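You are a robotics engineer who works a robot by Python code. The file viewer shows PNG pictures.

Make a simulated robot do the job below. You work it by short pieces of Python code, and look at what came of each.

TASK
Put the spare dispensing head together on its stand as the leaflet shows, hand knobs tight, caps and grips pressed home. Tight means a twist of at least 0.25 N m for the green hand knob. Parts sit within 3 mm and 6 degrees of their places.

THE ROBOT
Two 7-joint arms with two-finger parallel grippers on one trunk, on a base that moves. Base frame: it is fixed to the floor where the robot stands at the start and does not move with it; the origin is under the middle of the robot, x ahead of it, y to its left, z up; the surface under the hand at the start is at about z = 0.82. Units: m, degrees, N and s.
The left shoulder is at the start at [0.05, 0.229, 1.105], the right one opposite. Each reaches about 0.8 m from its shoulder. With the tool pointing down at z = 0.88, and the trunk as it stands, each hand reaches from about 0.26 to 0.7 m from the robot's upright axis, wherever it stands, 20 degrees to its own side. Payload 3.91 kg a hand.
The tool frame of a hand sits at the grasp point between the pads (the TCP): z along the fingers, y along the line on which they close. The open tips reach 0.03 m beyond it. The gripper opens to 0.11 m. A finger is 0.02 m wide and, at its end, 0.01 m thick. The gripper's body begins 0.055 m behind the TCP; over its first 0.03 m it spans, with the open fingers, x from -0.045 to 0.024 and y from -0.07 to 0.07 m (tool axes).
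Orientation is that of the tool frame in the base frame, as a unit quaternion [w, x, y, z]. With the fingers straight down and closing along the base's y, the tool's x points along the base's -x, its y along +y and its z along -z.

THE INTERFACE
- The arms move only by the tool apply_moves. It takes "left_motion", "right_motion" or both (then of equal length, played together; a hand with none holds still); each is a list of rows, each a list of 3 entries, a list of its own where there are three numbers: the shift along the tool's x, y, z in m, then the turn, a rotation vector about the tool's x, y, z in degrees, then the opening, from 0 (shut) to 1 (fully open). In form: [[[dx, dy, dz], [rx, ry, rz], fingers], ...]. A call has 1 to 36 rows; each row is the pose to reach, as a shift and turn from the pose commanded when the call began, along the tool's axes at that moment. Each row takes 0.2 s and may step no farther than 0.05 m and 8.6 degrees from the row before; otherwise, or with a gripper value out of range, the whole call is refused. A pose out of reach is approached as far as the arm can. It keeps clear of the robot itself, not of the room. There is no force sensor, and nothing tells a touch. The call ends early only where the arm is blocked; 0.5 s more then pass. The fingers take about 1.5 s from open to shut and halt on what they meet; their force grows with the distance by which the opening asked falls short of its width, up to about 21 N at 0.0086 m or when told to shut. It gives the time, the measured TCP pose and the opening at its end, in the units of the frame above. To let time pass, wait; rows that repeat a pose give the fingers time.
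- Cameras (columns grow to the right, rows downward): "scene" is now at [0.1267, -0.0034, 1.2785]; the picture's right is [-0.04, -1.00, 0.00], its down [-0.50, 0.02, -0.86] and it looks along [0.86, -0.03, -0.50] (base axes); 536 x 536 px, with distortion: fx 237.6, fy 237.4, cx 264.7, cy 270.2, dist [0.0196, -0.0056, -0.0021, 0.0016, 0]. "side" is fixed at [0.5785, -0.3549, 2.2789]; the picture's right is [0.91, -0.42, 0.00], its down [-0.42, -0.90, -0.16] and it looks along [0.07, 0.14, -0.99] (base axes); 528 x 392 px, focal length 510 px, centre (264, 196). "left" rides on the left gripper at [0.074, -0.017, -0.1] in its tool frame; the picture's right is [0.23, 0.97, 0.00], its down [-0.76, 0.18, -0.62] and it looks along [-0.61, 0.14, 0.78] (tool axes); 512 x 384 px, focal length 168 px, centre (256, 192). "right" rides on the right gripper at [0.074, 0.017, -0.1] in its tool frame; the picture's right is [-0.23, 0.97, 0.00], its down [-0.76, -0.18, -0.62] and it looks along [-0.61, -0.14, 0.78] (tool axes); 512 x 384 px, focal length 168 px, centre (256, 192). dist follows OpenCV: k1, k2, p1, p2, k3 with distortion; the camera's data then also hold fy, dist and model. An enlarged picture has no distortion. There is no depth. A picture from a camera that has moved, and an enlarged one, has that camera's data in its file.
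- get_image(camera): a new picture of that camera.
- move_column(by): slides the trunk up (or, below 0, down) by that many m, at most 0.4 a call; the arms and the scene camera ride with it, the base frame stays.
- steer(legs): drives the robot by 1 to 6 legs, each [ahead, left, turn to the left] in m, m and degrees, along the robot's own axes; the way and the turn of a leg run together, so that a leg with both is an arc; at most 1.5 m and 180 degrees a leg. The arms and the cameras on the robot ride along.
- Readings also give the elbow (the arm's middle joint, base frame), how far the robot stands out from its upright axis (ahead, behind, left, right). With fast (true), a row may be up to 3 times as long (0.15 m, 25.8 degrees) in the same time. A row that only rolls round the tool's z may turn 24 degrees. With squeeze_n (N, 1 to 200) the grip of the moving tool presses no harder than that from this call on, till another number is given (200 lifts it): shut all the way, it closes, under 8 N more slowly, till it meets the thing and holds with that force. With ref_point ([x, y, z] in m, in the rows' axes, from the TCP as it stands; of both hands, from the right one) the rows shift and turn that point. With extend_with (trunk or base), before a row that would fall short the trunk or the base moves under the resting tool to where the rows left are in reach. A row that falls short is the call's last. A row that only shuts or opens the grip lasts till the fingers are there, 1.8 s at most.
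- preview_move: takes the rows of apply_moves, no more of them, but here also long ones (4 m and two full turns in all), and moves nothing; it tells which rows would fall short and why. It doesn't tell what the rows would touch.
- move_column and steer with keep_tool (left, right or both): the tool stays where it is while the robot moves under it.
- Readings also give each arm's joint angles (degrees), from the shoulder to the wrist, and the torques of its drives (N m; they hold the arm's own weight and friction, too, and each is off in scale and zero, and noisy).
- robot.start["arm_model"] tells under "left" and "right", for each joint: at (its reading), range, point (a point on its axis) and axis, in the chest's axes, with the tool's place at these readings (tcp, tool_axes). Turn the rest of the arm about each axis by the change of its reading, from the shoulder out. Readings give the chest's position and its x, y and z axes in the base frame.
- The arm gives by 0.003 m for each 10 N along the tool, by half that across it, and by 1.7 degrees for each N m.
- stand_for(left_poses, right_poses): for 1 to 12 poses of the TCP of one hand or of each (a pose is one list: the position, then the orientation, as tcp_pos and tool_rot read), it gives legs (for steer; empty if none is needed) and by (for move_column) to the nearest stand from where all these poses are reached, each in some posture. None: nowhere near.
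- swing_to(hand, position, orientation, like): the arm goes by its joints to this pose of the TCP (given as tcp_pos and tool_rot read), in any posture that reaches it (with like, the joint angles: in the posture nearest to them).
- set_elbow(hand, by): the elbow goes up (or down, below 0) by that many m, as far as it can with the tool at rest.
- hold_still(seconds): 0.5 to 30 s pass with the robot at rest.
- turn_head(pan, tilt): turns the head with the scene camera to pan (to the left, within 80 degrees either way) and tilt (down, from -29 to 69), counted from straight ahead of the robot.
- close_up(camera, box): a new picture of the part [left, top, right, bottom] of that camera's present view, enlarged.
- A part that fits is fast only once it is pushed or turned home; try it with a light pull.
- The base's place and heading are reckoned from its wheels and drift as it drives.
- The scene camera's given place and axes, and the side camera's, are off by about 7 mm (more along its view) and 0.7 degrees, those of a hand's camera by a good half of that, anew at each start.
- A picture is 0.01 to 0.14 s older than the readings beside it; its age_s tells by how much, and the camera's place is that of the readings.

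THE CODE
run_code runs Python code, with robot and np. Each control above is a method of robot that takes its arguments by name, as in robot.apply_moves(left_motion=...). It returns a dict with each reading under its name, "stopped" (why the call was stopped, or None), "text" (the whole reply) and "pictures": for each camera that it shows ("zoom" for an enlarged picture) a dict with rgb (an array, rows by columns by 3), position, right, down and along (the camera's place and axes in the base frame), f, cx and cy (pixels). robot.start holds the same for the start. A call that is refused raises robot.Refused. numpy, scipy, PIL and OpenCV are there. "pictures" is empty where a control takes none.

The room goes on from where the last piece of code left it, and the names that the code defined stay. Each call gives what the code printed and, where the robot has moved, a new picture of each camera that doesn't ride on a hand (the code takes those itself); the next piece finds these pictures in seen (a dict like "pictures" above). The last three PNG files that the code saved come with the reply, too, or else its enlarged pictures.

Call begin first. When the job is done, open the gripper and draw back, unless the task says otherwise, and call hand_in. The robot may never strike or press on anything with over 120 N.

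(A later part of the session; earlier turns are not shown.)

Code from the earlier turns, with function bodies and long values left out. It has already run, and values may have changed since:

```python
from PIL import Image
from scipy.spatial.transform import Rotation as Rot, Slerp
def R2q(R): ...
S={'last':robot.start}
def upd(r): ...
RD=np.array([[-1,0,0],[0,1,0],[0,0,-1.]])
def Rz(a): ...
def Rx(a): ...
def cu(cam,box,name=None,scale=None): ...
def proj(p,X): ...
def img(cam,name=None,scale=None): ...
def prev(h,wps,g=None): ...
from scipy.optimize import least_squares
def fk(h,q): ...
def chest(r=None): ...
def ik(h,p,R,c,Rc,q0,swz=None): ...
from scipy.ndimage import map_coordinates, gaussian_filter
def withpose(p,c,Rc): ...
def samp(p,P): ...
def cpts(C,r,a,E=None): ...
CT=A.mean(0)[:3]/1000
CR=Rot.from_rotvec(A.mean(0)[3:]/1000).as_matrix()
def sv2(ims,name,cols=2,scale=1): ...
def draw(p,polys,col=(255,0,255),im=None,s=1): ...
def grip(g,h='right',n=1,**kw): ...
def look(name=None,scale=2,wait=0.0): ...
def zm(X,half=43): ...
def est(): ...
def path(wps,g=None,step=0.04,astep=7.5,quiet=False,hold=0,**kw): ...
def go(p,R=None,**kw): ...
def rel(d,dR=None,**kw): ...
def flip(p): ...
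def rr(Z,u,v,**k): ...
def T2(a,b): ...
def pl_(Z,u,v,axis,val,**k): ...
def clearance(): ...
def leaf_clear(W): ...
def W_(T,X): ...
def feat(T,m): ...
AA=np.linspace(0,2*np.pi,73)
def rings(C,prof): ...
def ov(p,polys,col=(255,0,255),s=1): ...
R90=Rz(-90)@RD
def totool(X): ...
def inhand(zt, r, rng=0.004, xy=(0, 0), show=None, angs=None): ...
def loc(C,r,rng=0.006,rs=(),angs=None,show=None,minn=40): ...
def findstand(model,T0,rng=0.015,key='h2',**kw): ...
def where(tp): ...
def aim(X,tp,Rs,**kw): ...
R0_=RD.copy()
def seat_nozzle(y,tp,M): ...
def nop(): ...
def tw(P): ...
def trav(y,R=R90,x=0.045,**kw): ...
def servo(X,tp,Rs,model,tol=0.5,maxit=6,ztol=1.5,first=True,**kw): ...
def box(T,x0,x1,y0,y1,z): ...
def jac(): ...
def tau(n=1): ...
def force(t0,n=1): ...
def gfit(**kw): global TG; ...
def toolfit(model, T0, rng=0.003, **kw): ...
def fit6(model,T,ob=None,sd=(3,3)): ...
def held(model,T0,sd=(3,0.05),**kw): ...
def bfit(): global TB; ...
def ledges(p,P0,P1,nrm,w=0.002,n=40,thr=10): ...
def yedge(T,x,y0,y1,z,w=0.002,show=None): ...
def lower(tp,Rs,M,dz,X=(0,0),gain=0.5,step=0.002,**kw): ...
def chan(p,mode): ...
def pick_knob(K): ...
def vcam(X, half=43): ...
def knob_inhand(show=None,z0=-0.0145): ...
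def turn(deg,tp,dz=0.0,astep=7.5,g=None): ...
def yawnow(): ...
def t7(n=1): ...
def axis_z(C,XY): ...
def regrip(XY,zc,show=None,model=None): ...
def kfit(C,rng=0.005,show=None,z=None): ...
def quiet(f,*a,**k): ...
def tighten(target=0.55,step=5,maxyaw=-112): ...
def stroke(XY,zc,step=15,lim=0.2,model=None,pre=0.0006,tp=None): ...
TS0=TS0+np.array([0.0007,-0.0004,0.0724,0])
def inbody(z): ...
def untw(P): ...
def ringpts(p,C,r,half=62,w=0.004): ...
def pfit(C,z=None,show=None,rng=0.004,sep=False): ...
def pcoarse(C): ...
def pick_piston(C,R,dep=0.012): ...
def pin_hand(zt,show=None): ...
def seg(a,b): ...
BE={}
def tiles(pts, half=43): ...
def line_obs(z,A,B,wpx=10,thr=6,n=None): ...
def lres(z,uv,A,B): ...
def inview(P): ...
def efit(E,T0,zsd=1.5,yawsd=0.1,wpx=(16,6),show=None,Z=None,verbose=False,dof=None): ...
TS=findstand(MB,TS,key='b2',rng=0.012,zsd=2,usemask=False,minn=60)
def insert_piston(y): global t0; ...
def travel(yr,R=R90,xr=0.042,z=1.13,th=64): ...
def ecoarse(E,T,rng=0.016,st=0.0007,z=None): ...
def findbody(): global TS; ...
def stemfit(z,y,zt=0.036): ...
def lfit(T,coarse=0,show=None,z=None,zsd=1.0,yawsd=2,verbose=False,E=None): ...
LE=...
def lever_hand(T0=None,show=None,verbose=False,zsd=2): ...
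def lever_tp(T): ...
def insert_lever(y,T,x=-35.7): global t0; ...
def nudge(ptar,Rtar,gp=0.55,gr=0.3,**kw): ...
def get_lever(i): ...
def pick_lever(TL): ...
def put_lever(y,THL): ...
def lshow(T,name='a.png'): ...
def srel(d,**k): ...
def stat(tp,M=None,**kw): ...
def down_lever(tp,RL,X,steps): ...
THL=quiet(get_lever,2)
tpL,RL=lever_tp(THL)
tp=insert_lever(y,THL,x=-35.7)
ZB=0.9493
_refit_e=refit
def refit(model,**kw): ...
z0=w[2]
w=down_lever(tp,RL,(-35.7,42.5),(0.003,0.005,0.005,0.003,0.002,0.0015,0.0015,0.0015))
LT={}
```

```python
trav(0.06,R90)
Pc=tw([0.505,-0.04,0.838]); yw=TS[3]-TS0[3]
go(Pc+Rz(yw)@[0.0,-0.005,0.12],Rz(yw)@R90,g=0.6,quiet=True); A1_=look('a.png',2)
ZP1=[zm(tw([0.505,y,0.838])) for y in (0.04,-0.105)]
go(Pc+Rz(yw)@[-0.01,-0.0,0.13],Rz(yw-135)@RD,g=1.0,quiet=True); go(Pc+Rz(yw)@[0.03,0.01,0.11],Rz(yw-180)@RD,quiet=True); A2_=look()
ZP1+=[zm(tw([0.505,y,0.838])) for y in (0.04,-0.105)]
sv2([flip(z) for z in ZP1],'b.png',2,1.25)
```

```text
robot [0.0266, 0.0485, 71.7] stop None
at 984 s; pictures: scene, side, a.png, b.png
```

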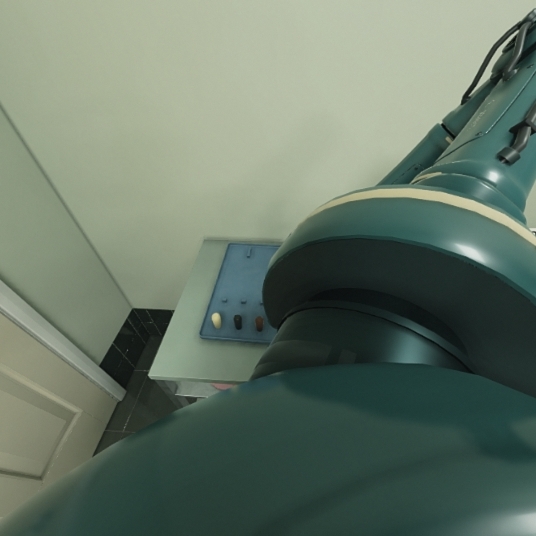

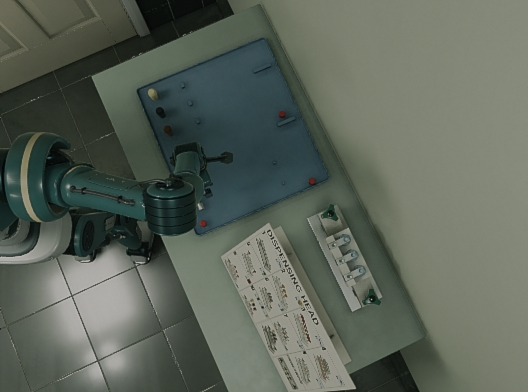

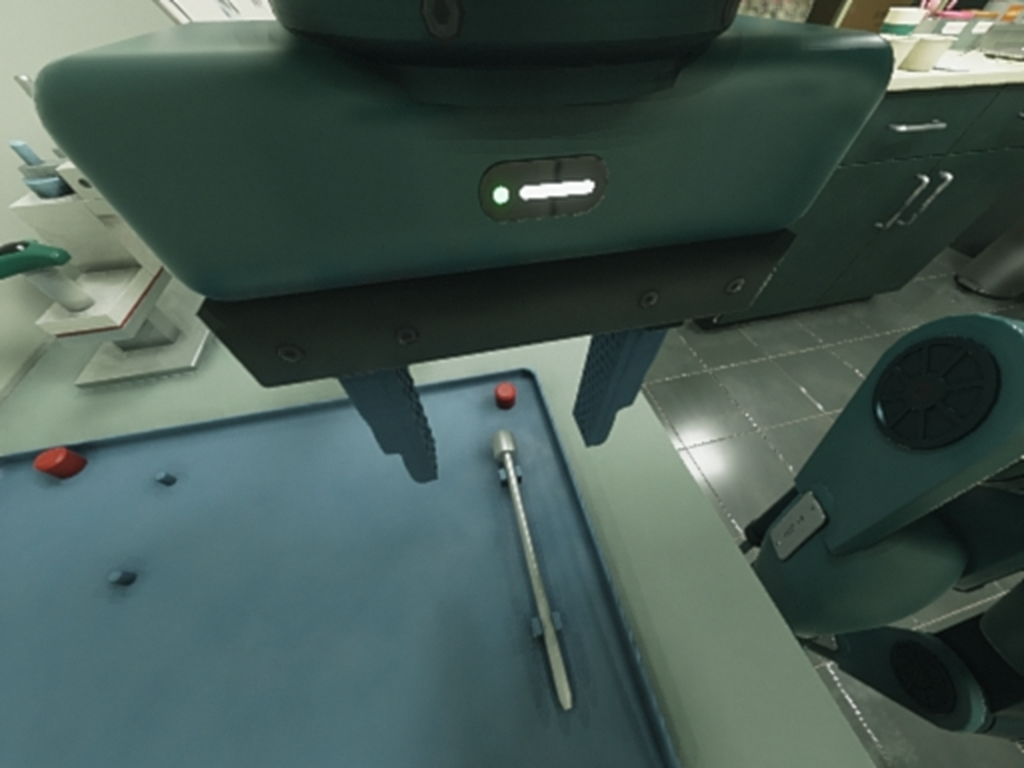

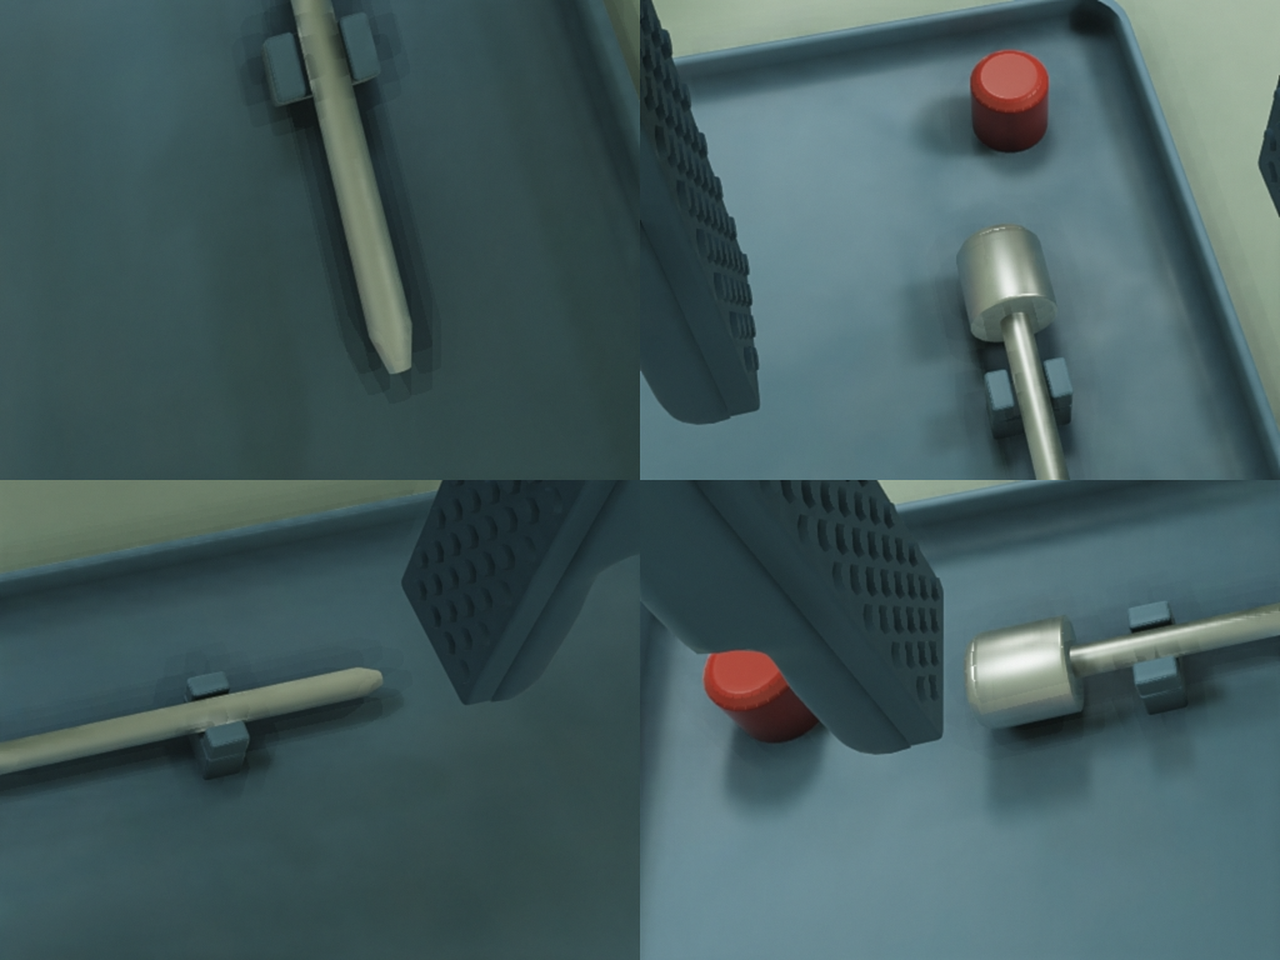

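```python
tip=T2(rr(ZP1,401,371),rr(ZP1,381,679)); jn=T2(rr(ZP1,1013,319),rr(ZP1,1076,660)); cp=T2(rr(ZP1,1009,74),rr(ZP1,745,673)); print(tip,jn,cp,np.linalg.norm(tip[0]-jn[0]))
zp=(tip[0][2]+jn[0][2])/2
for n,uv in dict(hl=(960,278),hr=(1049,268),e1=(968,680),sl=(336,200),sr=(377,192),tl=(390,373),tr=(411,369),t0l=(368,332),t0r=(412,320)).items(): print(n,pl_(ZP1,*uv,2,zp))
CAP3=untw(cp[0]/1000); print(CAP3)
cam=dict(S['full']); 
for al in (20,25,30,35,40):
    R=Rx(al)@R90; G=np.array([0,0,0.024]); c=withpose(cam,R@(CT-G),R@CR)
    print(al,R[:,2].round(2),[proj(c,[0,L,0]).round(0) for L in (0.155,0.17)],(c['position']*1000).round(0))
nop()
```

```text
(array([476.5, 101.9, 836.8]), 0.26) (array([493.1, -36.1, 839.8]), 0.43) (array([488. , -97.2, 839.4]), 1.0) 139.0271915849558
hl [502.7 -47.6 838.3]
hr [484.3 -47.9 838.3]
e1 [494.3 -55.6 838.3]
sl [482.   83.4 838.3]
sr [476.   83.1 838.3]
tl [478.1 101.6 838.3]
tr [475.2 101.5 838.3]
t0l [480.2  97.4 838.3]
t0r [474.   96.8 838.3]
[ 0.48620485 -0.14351281  0.8394    ]
20 [ 0.    0.34 -0.94] [array([203., -85.]), array([ 195., -122.])] [ 16.  24. 149.]
25 [ 0.    0.42 -0.91] [array([211., -59.]), array([205., -89.])] [ 16.  11. 151.]
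30 [ 0.    0.5  -0.87] [array([217., -37.]), array([213., -61.])] [ 16.  -2. 151.]
35 [ 0.    0.57 -0.82] [array([223., -18.]), array([219., -37.])] [ 16. -16. 151.]
40 [ 0.    0.64 -0.77] [array([228.,  -0.]), array([225., -16.])] [ 16. -29. 149.]
at 984 s; pictures: n.png
```

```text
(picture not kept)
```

```python
def shaft_fit(A,B,zs=None,r=0.00305,show=None,w=14,ss=(0.06,0.68)):
    # A tip, B junction (world); returns the plane through the camera that holds the axis, from both silhouette edges
    A,B=np.array(A),np.array(B); o=S['cam'][0]; t=(B-A)/np.linalg.norm(B-A); n=np.cross(t,o-A); n/=np.linalg.norm(n)
    pts=[]; ims=[]; s=np.linspace(*ss,4); ws=[]
    for s0,s1 in zip(s[:-1],s[1:]):
        a,b=A+(B-A)*s0,A+(B-A)*s1; z=zm((a+b)/2)
        for f in np.linspace(0,1,12):
            P=a+(b-a)*f; q=np.linspace(-0.007,0.007,141); v,ok=samp(z,P+q[:,None]*n)
            if not ok.all(): continue
            y=v[:,0]-v[:,2]*0.5; g=np.gradient(gaussian_filter(y,1))
            best=max(((g[i]-g[j],i,j) for i in range(3,85) for j in range(i+54,min(i+68,138))))
            if best[0]<1.5: continue
            pts.append(P+n*(q[best[1]]+q[best[2]])/2); ws.append(q[best[2]]-q[best[1]])
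        ims.append(z)
    pts=np.array(pts); u=(pts-A)@t; d=(pts-A)@n
    sol=least_squares(lambda x:(d-x[0]/1e3-x[1]/1e3*u/0.1)*1e3,[np.median(d)*1e3,0],loss='cauchy',f_scale=0.1)
    A2=A+n*sol.x[0]/1e3; B2=B+n*(sol.x[0]+sol.x[1]*np.linalg.norm(B-A)/0.1)/1e3
    print(' shaft',sol.x.round(2),'inl',(np.abs(sol.fun)<0.2).sum(),len(d),'dia %.2f'%(np.median(ws)*1e3))
    # keep the heights: slide along the sight line
    def onh(P,h): return o+(P-o)*(h-o[2])/(P[2]-o[2])
    A3,B3=onh(A2,A[2]),onh(B2,B[2]); t3=(B3-A3)/np.linalg.norm(B3-A3); A3=A3+t3*((A-A3)@t3)
    return A3,A3+t3*0.139
def tip_fit(A,B):
    t=(A-B)/np.linalg.norm(A-B); z=zm(A); q=np.linspace(-0.005,0.005,101); v,ok=samp(z,A+q[:,None]*t); y=v[:,0]-v[:,2]*0.5; g=np.gradient(gaussian_filter(y,1)); k=g.argmin()
    d=A-z['position']; d/=np.linalg.norm(d); sh=0.0015*abs(d@t)/np.sqrt(1-(d@t)**2)
    S['ztip']=z; return A+t*(q[k]-sh),B+t*(q[k]-sh)
def pin_poly(A,B):
    o=S['cam'][0]; t=(B-A)/np.linalg.norm(B-A); n=np.cross(t,o-A); n/=np.linalg.norm(n)
    return [[A+n*.0015,A+t*.0046+n*.00305,B+n*.00305],[A-n*.0015,A+t*.0046-n*.00305,B-n*.00305],cpts(A,np.full(73,0.0015),AA,(n,np.cross(n,t)))]
PA=np.array([*tip[0][:2],838.3])/1e3; PB=np.array([*jn[0][:2],838.3])/1e3
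def pyaw(): d=PA-PB; return np.degrees(np.arctan2(d[1],d[0]))-90
GP=np.array([0,0,0.0255]); GL=0.097
def ppose(h=0):
    R=Rz(pyaw())@Rx(30)@R90; G=PA+(PB-PA)/np.linalg.norm(PB-PA)*GL; return G+[0,0,h]-R@GP,R
p,R=est(); go(p+[0,0,0.01],Rz(yw-135)@RD,quiet=True,g=0.2); go(ppose(0.09)[0],Rz(pyaw())@R90,quiet=True); go(*ppose(0.05)); look()
PA,PB=shaft_fit(PA,PB); PA,PB=tip_fit(PA,PB); print(PA*1e3,PB*1e3,pyaw())
go(*ppose(0.016)); look(); PA,PB=shaft_fit(PA,PB,ss=(0.06,0.55)); PA,PB=tip_fit(PA,PB); print(PA*1e3,PB*1e3,pyaw())
sv2([ov(S['ztip'],pin_poly(PA,PB)),ov(zm(PA+(PB-PA)*0.7,60),pin_poly(PA,PB))],'a.png',2)
```

```text
-> [489.6  -7.1 910.4] err [-2.3 -1.4 -1.9] ang [ 0.3 -0.1  0.1] w 0.0224 elb z 1.372
 shaft [-0.07  0.4 ] inl 36 36 dia 6.00
[476.64649089 101.25830862 838.3       ] [492.69953069 -36.8116009  838.3       ] 6.631859167859162
-> [489.3  -7.8 876.4] err [-2.5 -0.2  2.9] ang [0.2 0.  0.2] w 0.0224 elb z 1.3408
 shaft [-0.58 -0.01] inl 35 36 dia 5.90
[477.24069203 101.15318842 838.3       ] [493.30412669 -36.91551212 838.3       ] 6.6361728102391595
at 990 s; pictures: scene, side, a.png
```

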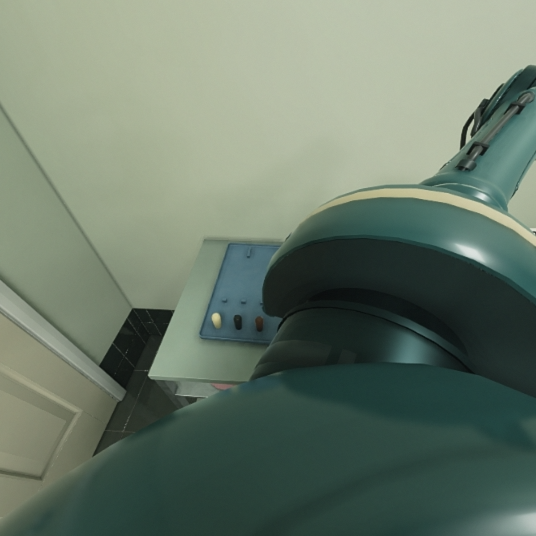

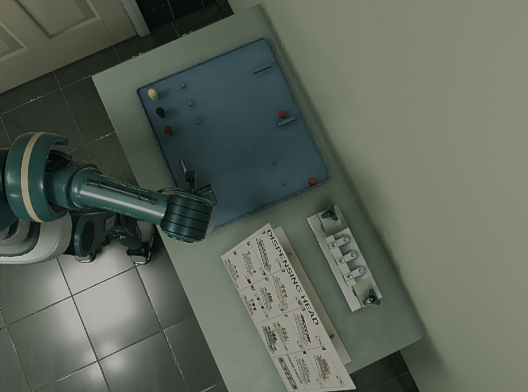

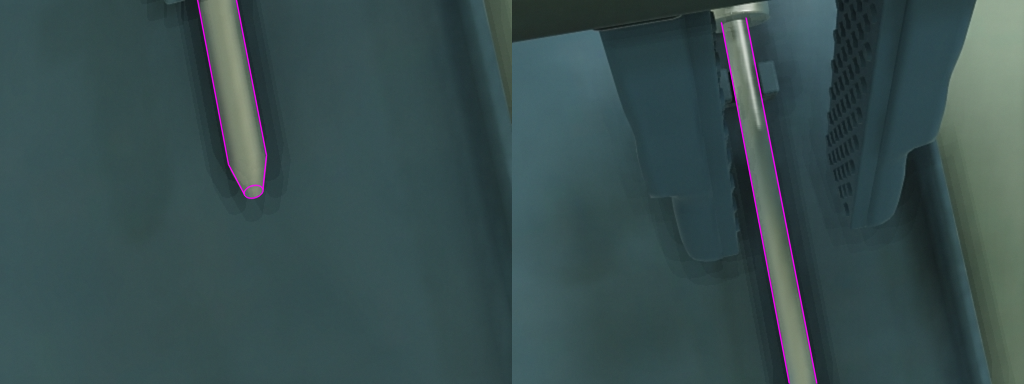

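```python
go(*ppose(0.0),step=0.006,quiet=True); TIPS=[]
for i in range(4):
    look(); PA,PB=shaft_fit(PA,PB,ss=(0.06,0.55)); PA,PB=tip_fit(PA,PB); p,R=ppose(); e=p-est()[0]; print('resid',(Rz(-pyaw())@e*1e3).round(2),np.degrees(Rot.from_matrix(R@est()[1].T).as_rotvec()).round(2),(PA*1e3).round(2))
    if abs((Rz(-pyaw())@e)[0])<0.0005 and abs(e[2])<0.001: break
    if i<3: nudge(p,R)
tA,tB=totool(PA),totool(PB); print(tA*1e3,tB*1e3)
def pin_inhand(tA,tB,show=None):
    p,R=est(); A,B=shaft_fit(p+R@tA,p+R@tB,ss=(0.06,0.5)); A,B=tip_fit(A,B)
    if show: Image.fromarray(ov(S['ztip'],pin_poly(A,B))).save(show)
    a,b=totool(A),totool(B); print(' tool',(a*1e3).round(2),(b*1e3).round(2)); return a,b
grip(0.0,squeeze_n=200); look(); tA1,tB1=pin_inhand(tA,tB)
rel([0,0,0.025],step=0.006,quiet=True); look(); tA2,tB2=pin_inhand(tA1,tB1,'a.png')
```

```text
shaft [0.23 0.1 ] inl 34 36 dia 5.90
resid [-0.8  -0.28  1.06] [-0.09 -0.01  0.28] [477.22  99.34 838.3 ]
 shaft [-0.39  0.04] inl 33 36 dia 5.90
resid [-0.95  0.16 -0.23] [-0.1  -0.    0.25] [477.58  99.7  838.3 ]
 shaft [ 0.86 -0.09] inl 33 36 dia 6.00
resid [ 0.14  0.77 -1.  ] [-0.15  0.05  0.33] [476.6  100.62 838.3 ]
 shaft [-0.03 -0.1 ] inl 35 36 dia 6.00
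resid [0.15 0.33 0.8 ] [-0.18  0.05  0.33] [476.65 100.43 838.3 ]
[84.46787135 -0.50428069 73.7298172 ] [-35.69315815   0.28737612   3.86065184]
width 0.0051 None
 shaft [-0.16  0.37] inl 32 36 dia 6.00
 tool [85.08 -0.34 74.09] [-35.08  -0.06   4.22]
 shaft [-0.14  0.11] inl 36 36 dia 6.00
 tool [85.08 -0.21 74.09] [-35.08  -0.08   4.22]
at 995 s; pictures: scene, side, a.png
```

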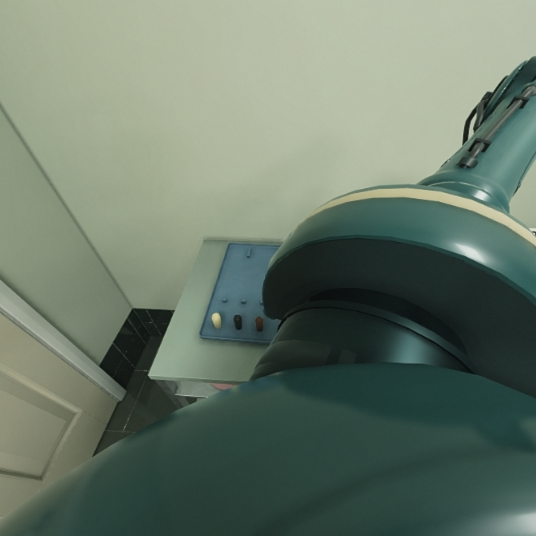

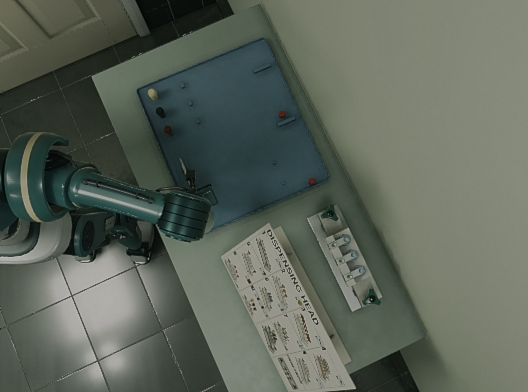

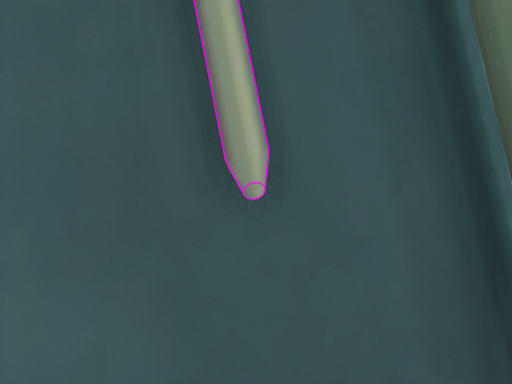

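```python
RP=Rx(30)@R90
rel([0,0,0.15],quiet=True); go(tw([0.50,0.22,1.17]),Rz(yw)@RP); look()
r=upd(robot.turn_head(pan=-45,tilt=30)); sc=img('scene'); p,R=est()
uv=proj(sc,p+R@GP); print(uv)
ZSa=cu('scene',[uv[0]-55,uv[1]-50,uv[0]+35,uv[1]+40]); Image.fromarray(draw(ZSa,[[p+R@tA2,p+R@tB2]]+[[p+R@np.array(X) for X in ([0.01,-0.003,0],[0.01,-0.003,0.03],[-0.01,-0.003,0.03],[-0.01,-0.003,0])]],s=2)).save('a.png')
```

```text
!! STOPPED None ['right hand out of reach, approached as far as the arm can: row 2 (row 2: joint 2 at its end (1 is at the shoulder); short by 0.026 m and 0.0 degrees)']
-> [ 458.4  265.4 1170. ] err [  26.  -231.6 -116.3] ang [-0.1 -0.2 -0.5] w 0.0051 elb z 1.5081
[385.9368351  376.30569263]
at 998 s; pictures: scene, side, a.png
```

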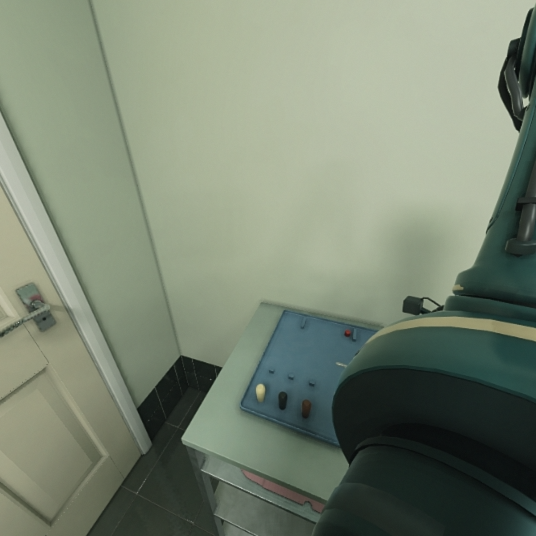

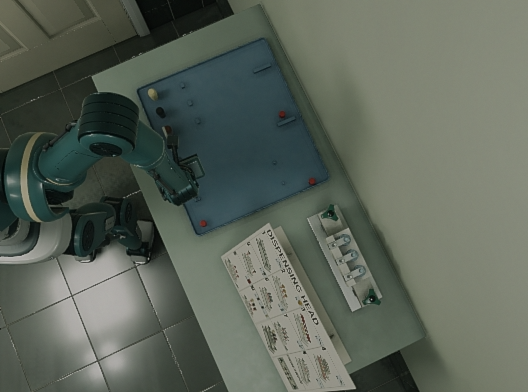

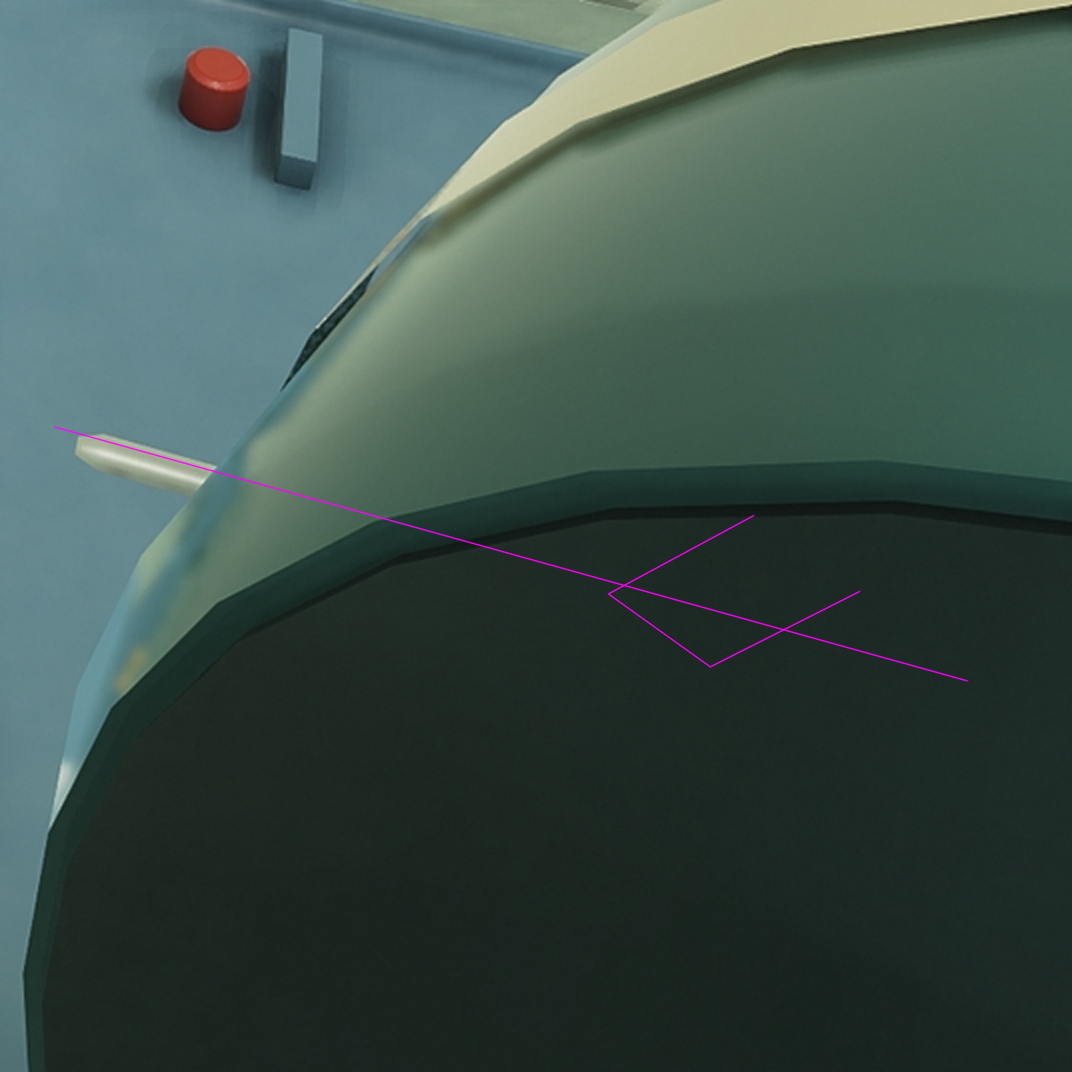

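```python
print(S['last']['right_joint angles'])
go(tw([0.68,0.03,1.10]),Rz(yw)@RP); go(tw([0.68,0.20,1.22]),Rz(yw)@RP); look(); print(S['last']['right_joint angles'])
r=upd(robot.turn_head(pan=-62,tilt=20)); sc=img('scene'); p,R=est()
uv=proj(sc,p+R@GP); print(uv)
ZSa=cu('scene',[uv[0]-52,uv[1]-55,uv[0]+38,uv[1]+35]); Image.fromarray(draw(ZSa,[[p+R@tA2,p+R@tB2]]+[[p+R@np.array(X) for X in ([0.01,-0.0126,0],[0.01,-0.0126,0.03],[-0.01,-0.0126,0.03],[-0.01,-0.0126,0])]],s=2)).save('a.png')
```

```text
[-9.6, 146.7, -90.0, 137.2, -119.3, -42.6, 6.7]
-> [ 659.8   98.1 1100. ] err [-2.5  1.  -0.2] ang [0.3 0.2 0.3] w 0.0051 elb z 1.4867
!! STOPPED None ['right hand out of reach, approached as far as the arm can: row 5 (row 5: joint 2, 5 at its end (1 is at the shoulder); short by 0.025 m and 0.0 degrees)']
-> [ 639.5  266.9 1220. ] err [  5.3 -44.9 -33.5] ang [0.2 0.2 0.4] w 0.0051 elb z 1.5101
[-4.4, 146.8, -47.9, 99.6, -163.9, -47.5, 89.3]
[245.28055963 306.40197992]
at 1002 s; pictures: scene, side, a.png
```

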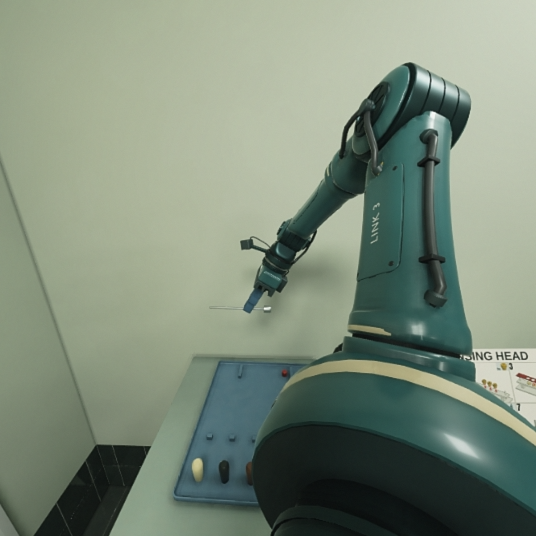

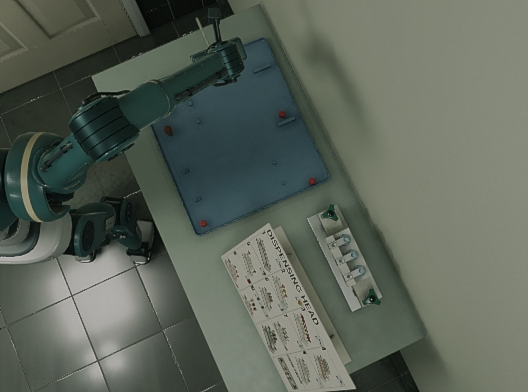

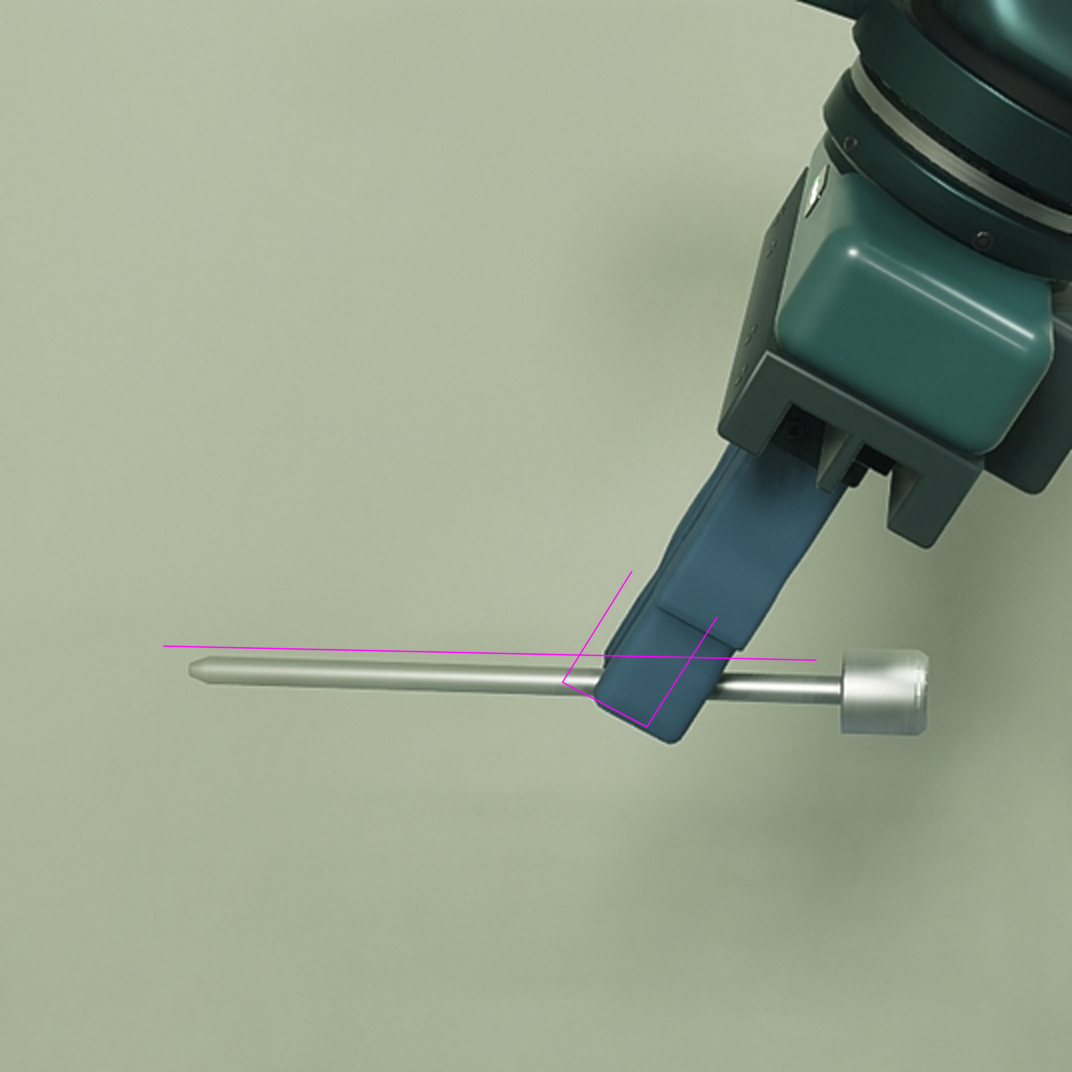

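```python
nop()
look(); go(tw([0.72,0.06,1.17]),Rz(yw)@RP); print(S['last']['right_joint angles'])
r=upd(robot.set_elbow(hand='right',by=-0.17)); print(r['right_joint angles'],r['right_elbow'],r['stopped'])
r=upd(robot.turn_head(pan=-60,tilt=40))
look(); a,b=pin_inhand(tA2,tB2)
```

```text
-> [ 695.9  132.7 1170. ] err [ 0.2 -0.3 -0.9] ang [-0.1  0.2 -0.1] w 0.0051 elb z 1.4928
[-4.6, 141.8, -62.8, 90.0, -158.6, -57.2, 74.4]
[-4.6, 141.8, -62.8, 90.0, -158.7, -57.2, 74.5] [0.4574, -0.0101, 1.4928] None
 shaft [-0.12  0.06] inl 36 36 dia 6.00
 tool [ 8.517e+01 -8.000e-02  7.414e+01] [-34.99  -0.04   4.27]
at 1005 s; pictures: scene, side, n.png
```

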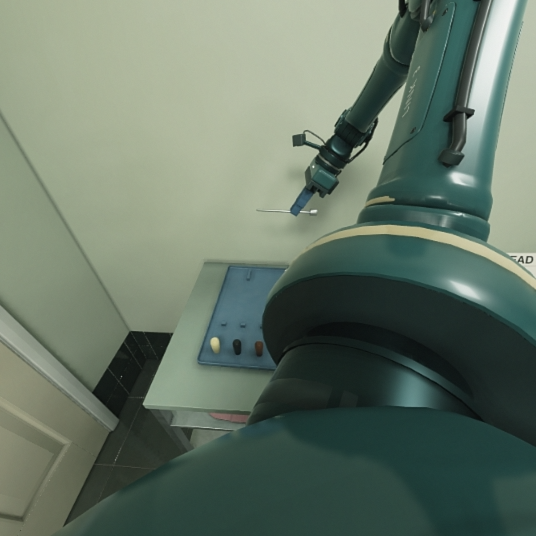

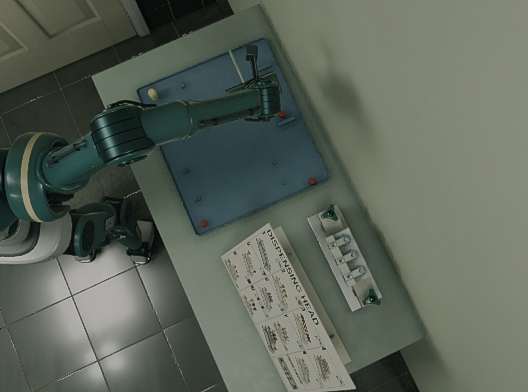

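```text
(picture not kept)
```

```python
c,Rc=chest(); q0=np.array(S['last']['right_joint angles'],float)
def sweep(q0,q1):
    mx=-9;mz=9;my=9
    for s in np.linspace(0,1,30):
        p_,R_,pts=fk('right',q0+(q1-q0)*s); P=c+Rc@p_; R=Rc@R_
        X=np.array([P+R@np.array(v) for v in (tA2,tB2,CT+[0.02,0,0],[0,0.07,-0.06],[0,-0.07,-0.06])]); mx=max(mx,X[:,0].max()); mz=min(mz,X[:,2].min()); my=min(my,X[:,1].min())
    return round(mx,3),round(mz,3),round(my,3)
for P,R in ((tw([0.66,0.0,1.2]),Rz(yw)@R90),(tw([0.66,0.0,1.2]),Rz(yw)@RP),(tw([0.70,0.0,1.17]),Rz(yw)@Rx(15)@R90)):
    q,e,W=ik('right',P,R,c,Rc,np.array([65,110,-70,95,-70,85,-60.]),1.34); print(q.round(0),round(e,2),W[3].round(2),sweep(q0,q))
print('wall x here',tw([0.925,0.05,0])[0])
```

```text
[ 63. 121. -54. 103. -74.  99. -38.] 0.0 [ 0.47 -0.18  1.34] (np.float64(0.901), np.float64(1.121), np.float64(0.031))
[ 69. 133. -68. 101. -51.  76. -56.] 0.0 [ 0.42 -0.22  1.34] (np.float64(0.899), np.float64(1.148), np.float64(-0.02))
[ 63. 123. -64.  94. -64.  82. -51.] 0.0 [ 0.47 -0.18  1.34] (np.float64(0.919), np.float64(1.113), np.float64(0.002))
wall x here 0.9006493986440616
at 1005 s; pictures: none, as the robot has not moved
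```

```python
for P0 in ([0.72,0.06,1.17],[0.64,0.06,1.10],[0.62,0.04,1.05]):
  qa,e,W=ik('right',tw(P0),Rz(yw)@RP,c,Rc,q0); print('start',P0,qa.round(0),round(e,2))
  for P,R in ((tw([0.58,0.03,1.12]),Rz(yw)@R90),(tw([0.56,0.08,1.10]),Rz(yw)@R90),(tw([0.60,0.1,1.10]),Rz(yw)@RP)):
    q,e,W=ik('right',P,R,c,Rc,np.array([65,120,-70,115,-70,85,-60.]),1.33); print('   ',q.round(0),round(e,2),sweep(qa,q))
print(prev('right',[(tw([0.64,0.06,1.10]),Rz(yw)@RP)])['text'])
```

```text
start [0.72, 0.06, 1.17] [  -5.  142.  -63.   90. -159.  -57.   74.] 0.0
    [ 68. 125. -69. 125. -78.  85. -23.] 0.0 (np.float64(0.83), np.float64(1.046), np.float64(0.051))
    [ 61. 117. -65. 128. -80.  82. -11.] 0.0 (np.float64(0.804), np.float64(1.026), np.float64(0.094))
    [ 68. 126. -79. 122. -65.  52. -37.] 0.0 (np.float64(0.81), np.float64(1.076), np.float64(0.055))
start [0.64, 0.06, 1.1] [   2.  142.  -67.  112. -158.  -39.   66.] 0.0
    [ 68. 125. -69. 125. -78.  85. -23.] 0.0 (np.float64(0.76), np.float64(1.043), np.float64(0.051))
    [ 61. 117. -65. 128. -80.  82. -11.] 0.0 (np.float64(0.73), np.float64(1.024), np.float64(0.085))
    [ 68. 126. -79. 122. -65.  52. -37.] 0.0 (np.float64(0.741), np.float64(1.07), np.float64(0.075))
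start [0.62, 0.04, 1.05] [   7.  136.  -73.  115. -158.  -31.   59.] 0.0
    [ 68. 125. -69. 125. -78.  85. -23.] 0.0 (np.float64(0.738), np.float64(1.028), np.float64(0.051))
    [ 61. 117. -65. 128. -80.  82. -11.] 0.0 (np.float64(0.707), np.float64(1.019), np.float64(0.063))
    [ 68. 126. -79. 122. -65.  52. -37.] 0.0 (np.float64(0.721), np.float64(1.028), np.float64(0.063))
every row is in reach
at 1005 s; pictures: scene, side
```

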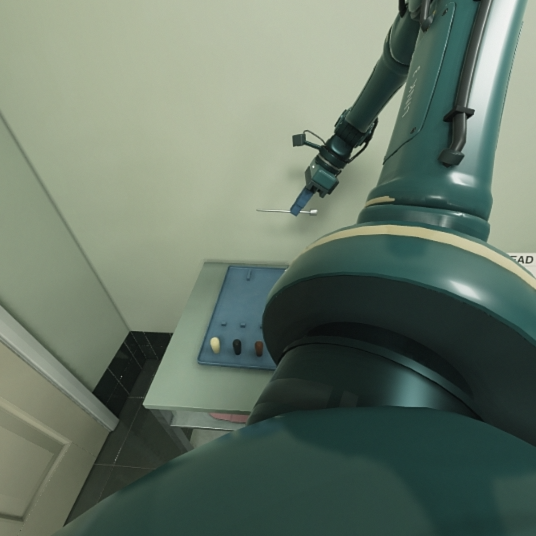

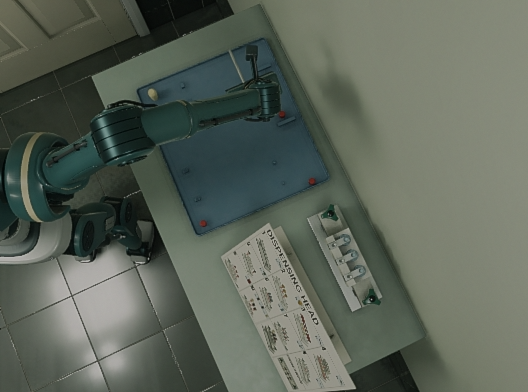

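```python
nop()
go(tw([0.64,0.06,1.10]),Rz(yw)@RP); print(S['last']['right_joint angles'])
r=upd(robot.swing_to(hand='right',position=tw([0.60,0.1,1.10]).tolist(),orientation=R2q(Rz(yw)@RP),like=[68,126,-79,122,-65,52,-37])); print(r['right_joint angles'],r['stopped'],r['right_gripper_width'])
look(); a,b=pin_inhand(tA2,tB2)
go(tw([0.76,0.02,1.16]),Rz(yw)@RP); print(S['last']['right_joint angles'])
```

```text
-> [ 616.5  123.2 1100. ] err [-3.5  1.6  1.7] ang [-0.  -0.4 -0.1] w 0.0051 elb z 1.5027
[-0.5, 143.9, -67.0, 113.1, -152.3, -39.2, 61.5]
Traceback (most recent call last):
  File "code116", line 4, in <module>
    r=upd(robot.swing_to(hand='right',position=tw([0.60,0.1,1.10]).tolist(),orientation=R2q(Rz(yw)@RP),like=[68,126,-79,122,-65,52,-37])); print(r['right_joint angles'],r['stopped'],r['right_gripper_width'])
          ~~~~~~~~~~~~~~^^^^^^^^^^^^^^^^^^^^^^^^^^^^^^^^^^^^^^^^^^^^^^^^^^^^^^^^^^^^^^^^^^^^^^^^^^^^^^^^^^^^^^^^^^^^^^^^^^^^^^^^^^^^^^^^
Refused: it found no way there; nothing moved
at 1006 s; pictures: scene, side, n.png
```

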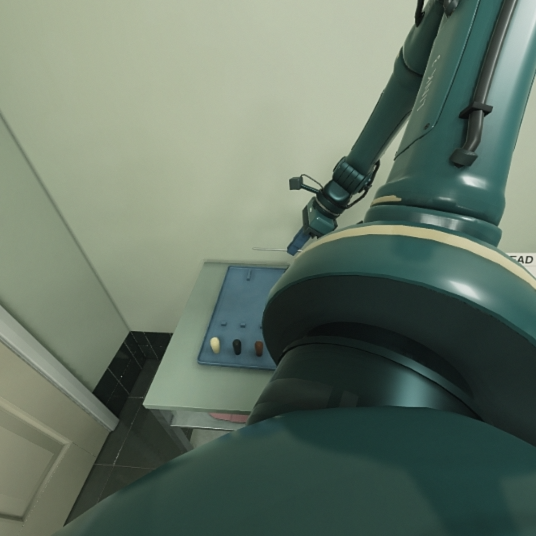

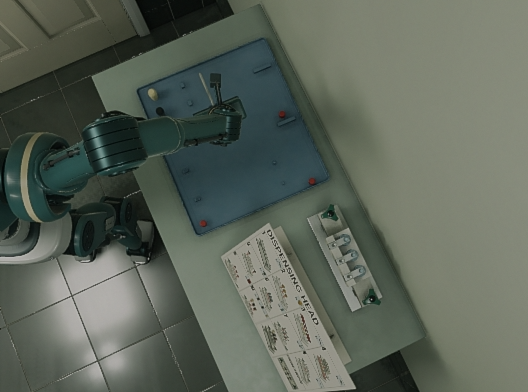

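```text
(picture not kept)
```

```python
nop()
def jpath(q1,n):
    c,Rc=chest(); q0=np.array(S['last']['right_joint angles'],float); look(); p0,R0=est()
    pf,Rf,_=fk('right',q0); dp=p0-(c+Rc@pf); wps=[]
    for s in np.linspace(0,1,n+1)[1:]:
        p_,R_,_=fk('right',q0+(np.array(q1)-q0)*s); wps.append((c+Rc@p_+dp,Rot.from_matrix(Rc@R_).as_matrix()))
    return wps
c,Rc=chest(); q0=np.array(S['last']['right_joint angles'],float)
q1=q0.copy(); q1[5]=35; q1[1]-=4; q2=np.array([60,124,-72,112,-68,60,-37.])
print(sweep(q0,q1),sweep(q1,q2))
wps=jpath(q1,12); print(wps[-1][0].round(3),wps[-1][1][:,2].round(2)); print(prev('right',wps)['text'])
```

```text
(np.float64(0.861), np.float64(1.051), np.float64(-0.034)) (np.float64(0.861), np.float64(1.024), np.float64(-0.047))
[7.840e-01 1.000e-03 1.144e+00] [ 0.84 -0.15 -0.52]
every row is in reach
at 1006 s; pictures: scene, side, n.png
```

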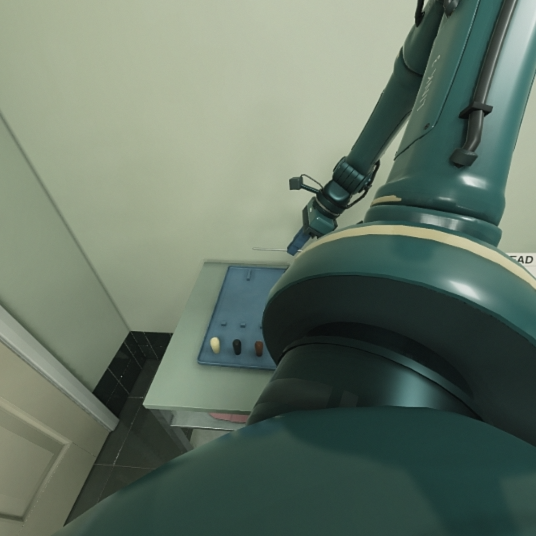

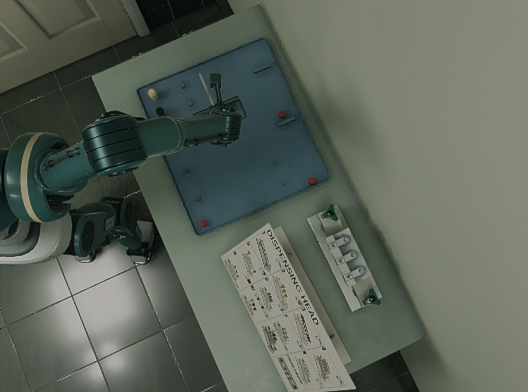

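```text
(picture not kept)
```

```python
nop()
q1=q0.copy(); q1[5]=25; q1[1]-=4; q1[3]=124; q2=np.array([60,122,-72,118,-68,58,-37.])
print(sweep(q0,q1),sweep(q1,q2))
path(jpath(q1,12)); qn=np.array(S['last']['right_joint angles']); print(qn)
if qn[5]>10:
    print(sweep(qn,q2)); path(jpath(q2,16)); print(S['last']['right_joint angles'])
look(); print(est())
```

```text
(np.float64(0.748), np.float64(1.015), np.float64(-0.001)) (np.float64(0.759), np.float64(1.005), np.float64(-0.001))
-> [ 695.    34.1 1071.3] err [-0.2 -1.  -3.3] ang [-0.1  0.   0.3] w 0.0051 elb z 1.4689
[  11.3  135.8  -69.9  123.6 -142.3   30.2   44.2]
(np.float64(0.75), np.float64(1.001), np.float64(-0.002))
-> [ 589.   155.8 1095.2] err [-1.6  0.3 -0. ] ang [-0.  -0.   0.2] w 0.0051 elb z 1.3875
[43.8, 125.4, -64.5, 118.0, -59.1, 49.2, -42.4]
(array([0.58785544, 0.15685724, 1.09516195]), array([[-0.18441438,  0.98139224, -0.05348466],
       [ 0.91623889,  0.19135383,  0.35198012],
       [ 0.35566505,  0.01590547, -0.93447814]]))
at 1013 s; pictures: scene, side, n.png
```

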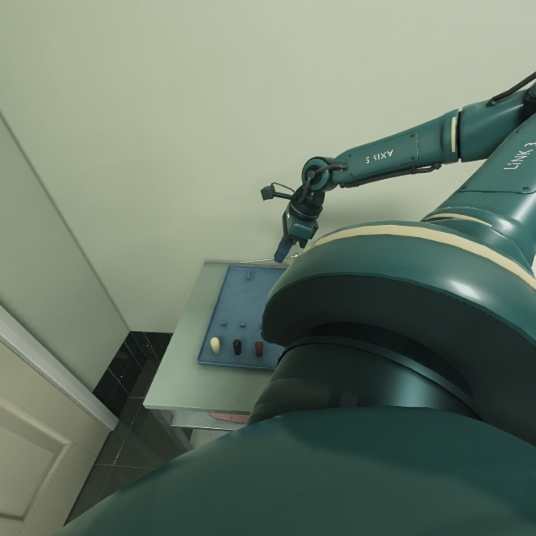

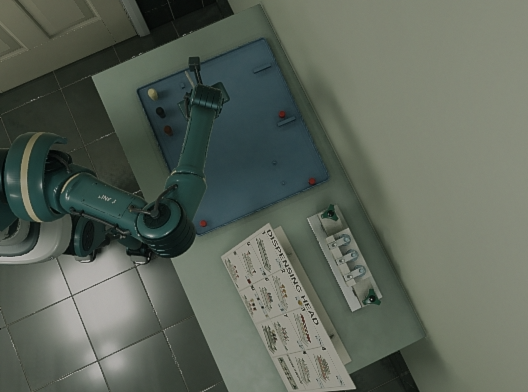

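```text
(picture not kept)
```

```python
a,b=pin_inhand(tA2,tB2)
trav(-0.52,Rz(yw)@RP); print(S['last']['right_joint angles'])
tA2,tB2=a,b
# tool orientation that lays the pin along the body's +y
d=(tA2-tB2)/np.linalg.norm(tA2-tB2); dn=RP@d; print(dn)
RPs=Rot.align_vectors([[0,1,0]],[dn])[0].as_matrix()@RP; RPs=Rx(-0.3)@RPs
aim([-0.0355,0.0,0.13],tA2,RPs); look('b.png',2)
findbody(); print(S['last']['right_joint angles'],clearance())
```

```text
shaft [-0.26  0.27] inl 36 36 dia 5.90
 tool [8.517e+01 6.000e-02 7.415e+01] [-34.99  -0.2    4.27]
robot [0.0737, -0.5352, 71.3] stop None
robot [0.0961, -0.54, 70.9] stop None
[61.1, 118.8, -82.0, 60.5, -38.8, 79.5, -89.0]
[ 0.00183071  0.99999336 -0.00314985]
-> [ 823.9 -418.7 1102.1] err [-1.7 -2.9 -3.3] ang [-0.1 -0.1 -0.1] w 0.0051 elb z 1.31
 coarse -2.7 -1.3 21.0
 efit [ 844.6  -304.08  949.06    8.29] inl 177/226
 efit [ 844.61 -304.04  948.95    8.3 ] inl 177/228
[50.7, 104.7, -64.0, 74.9, -51.1, 65.1, -63.2] 0.213
at 1022 s; pictures: scene, side, b.png
```

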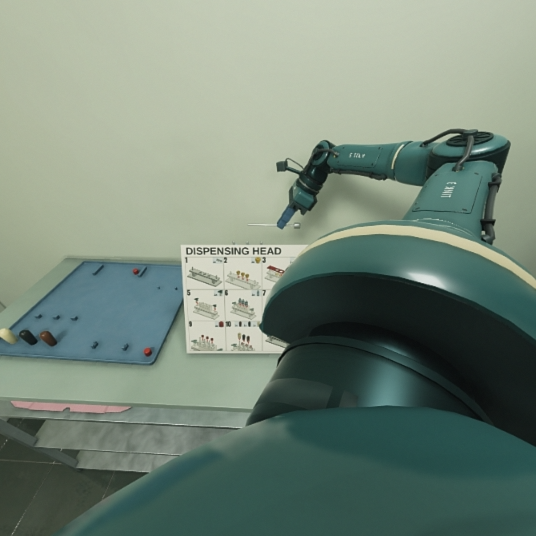

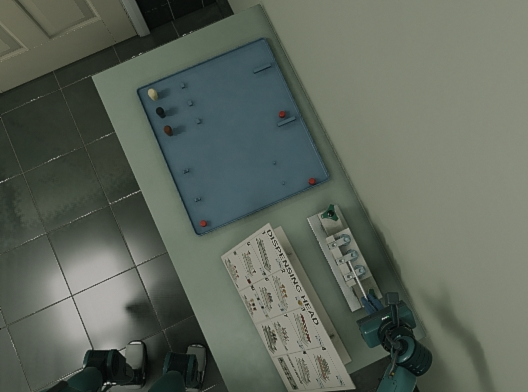

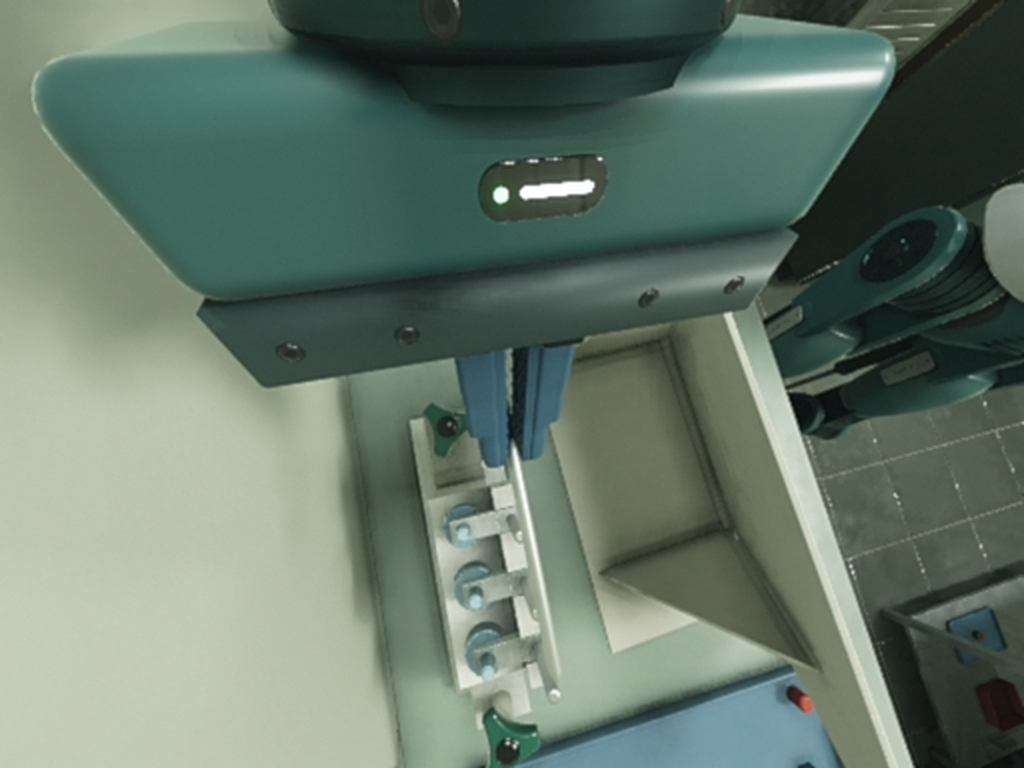

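```python
def leaf_clear(W):
    a,b=W[3],W[5]; L=np.array([tw([0.649,y,1.084]) for y in np.linspace(-0.68,-0.24,45)])
    return min(np.linalg.norm(L-(a+(b-a)*s),axis=1).min() for s in np.linspace(0,1,30))
FE_={'fe':seg([-22,-137,-57.4],[22,-137,-57.4]),'fk':seg([24,-135,-57.4],[24,-100,-57.4]),'fk2':seg([24,-100,-57.4],[24,-72,-57.4]),'ff':seg([-24,-135,-57.4],[-24,-100,-57.4]),'ff2':seg([-24,-100,-57.4],[-24,-72,-57.4])}
aim([-0.0355,-0.080,0.12],tA2,RPs,quiet=True); aim([-0.0355,-0.080,0.075],tA2,RPs,quiet=True); look()
TS=efit({**BE,**FE_},TS,zsd=0.7,yawsd=0.1,verbose=True,show='a.png'); print(where(tA2),clearance())
```

```text
efit [ 842.15 -305.24  949.76    8.2 ] inl 81/195
{'r0': (0.8, 8), 'a0': (-0.3, 8), 'b0': (-1.8, 8), 'f1': (2.2, 9), 'r1': (0.6, 19), 'a1': (-0.6, 8), 'b1': (-0.9, 8), 'k0': (4.2, 25), 'sr': (0.5, 25), 'fe': (5.3, 25), 'fk': (-1.4, 10), 'fk2': (-1.9, 10), 'ff': (-2.5, 14), 'ff2': (-2.9, 18)}
[-31.53461432 -76.4291857   77.15352552] 0.17
at 1024 s; pictures: scene, side, a.png
```

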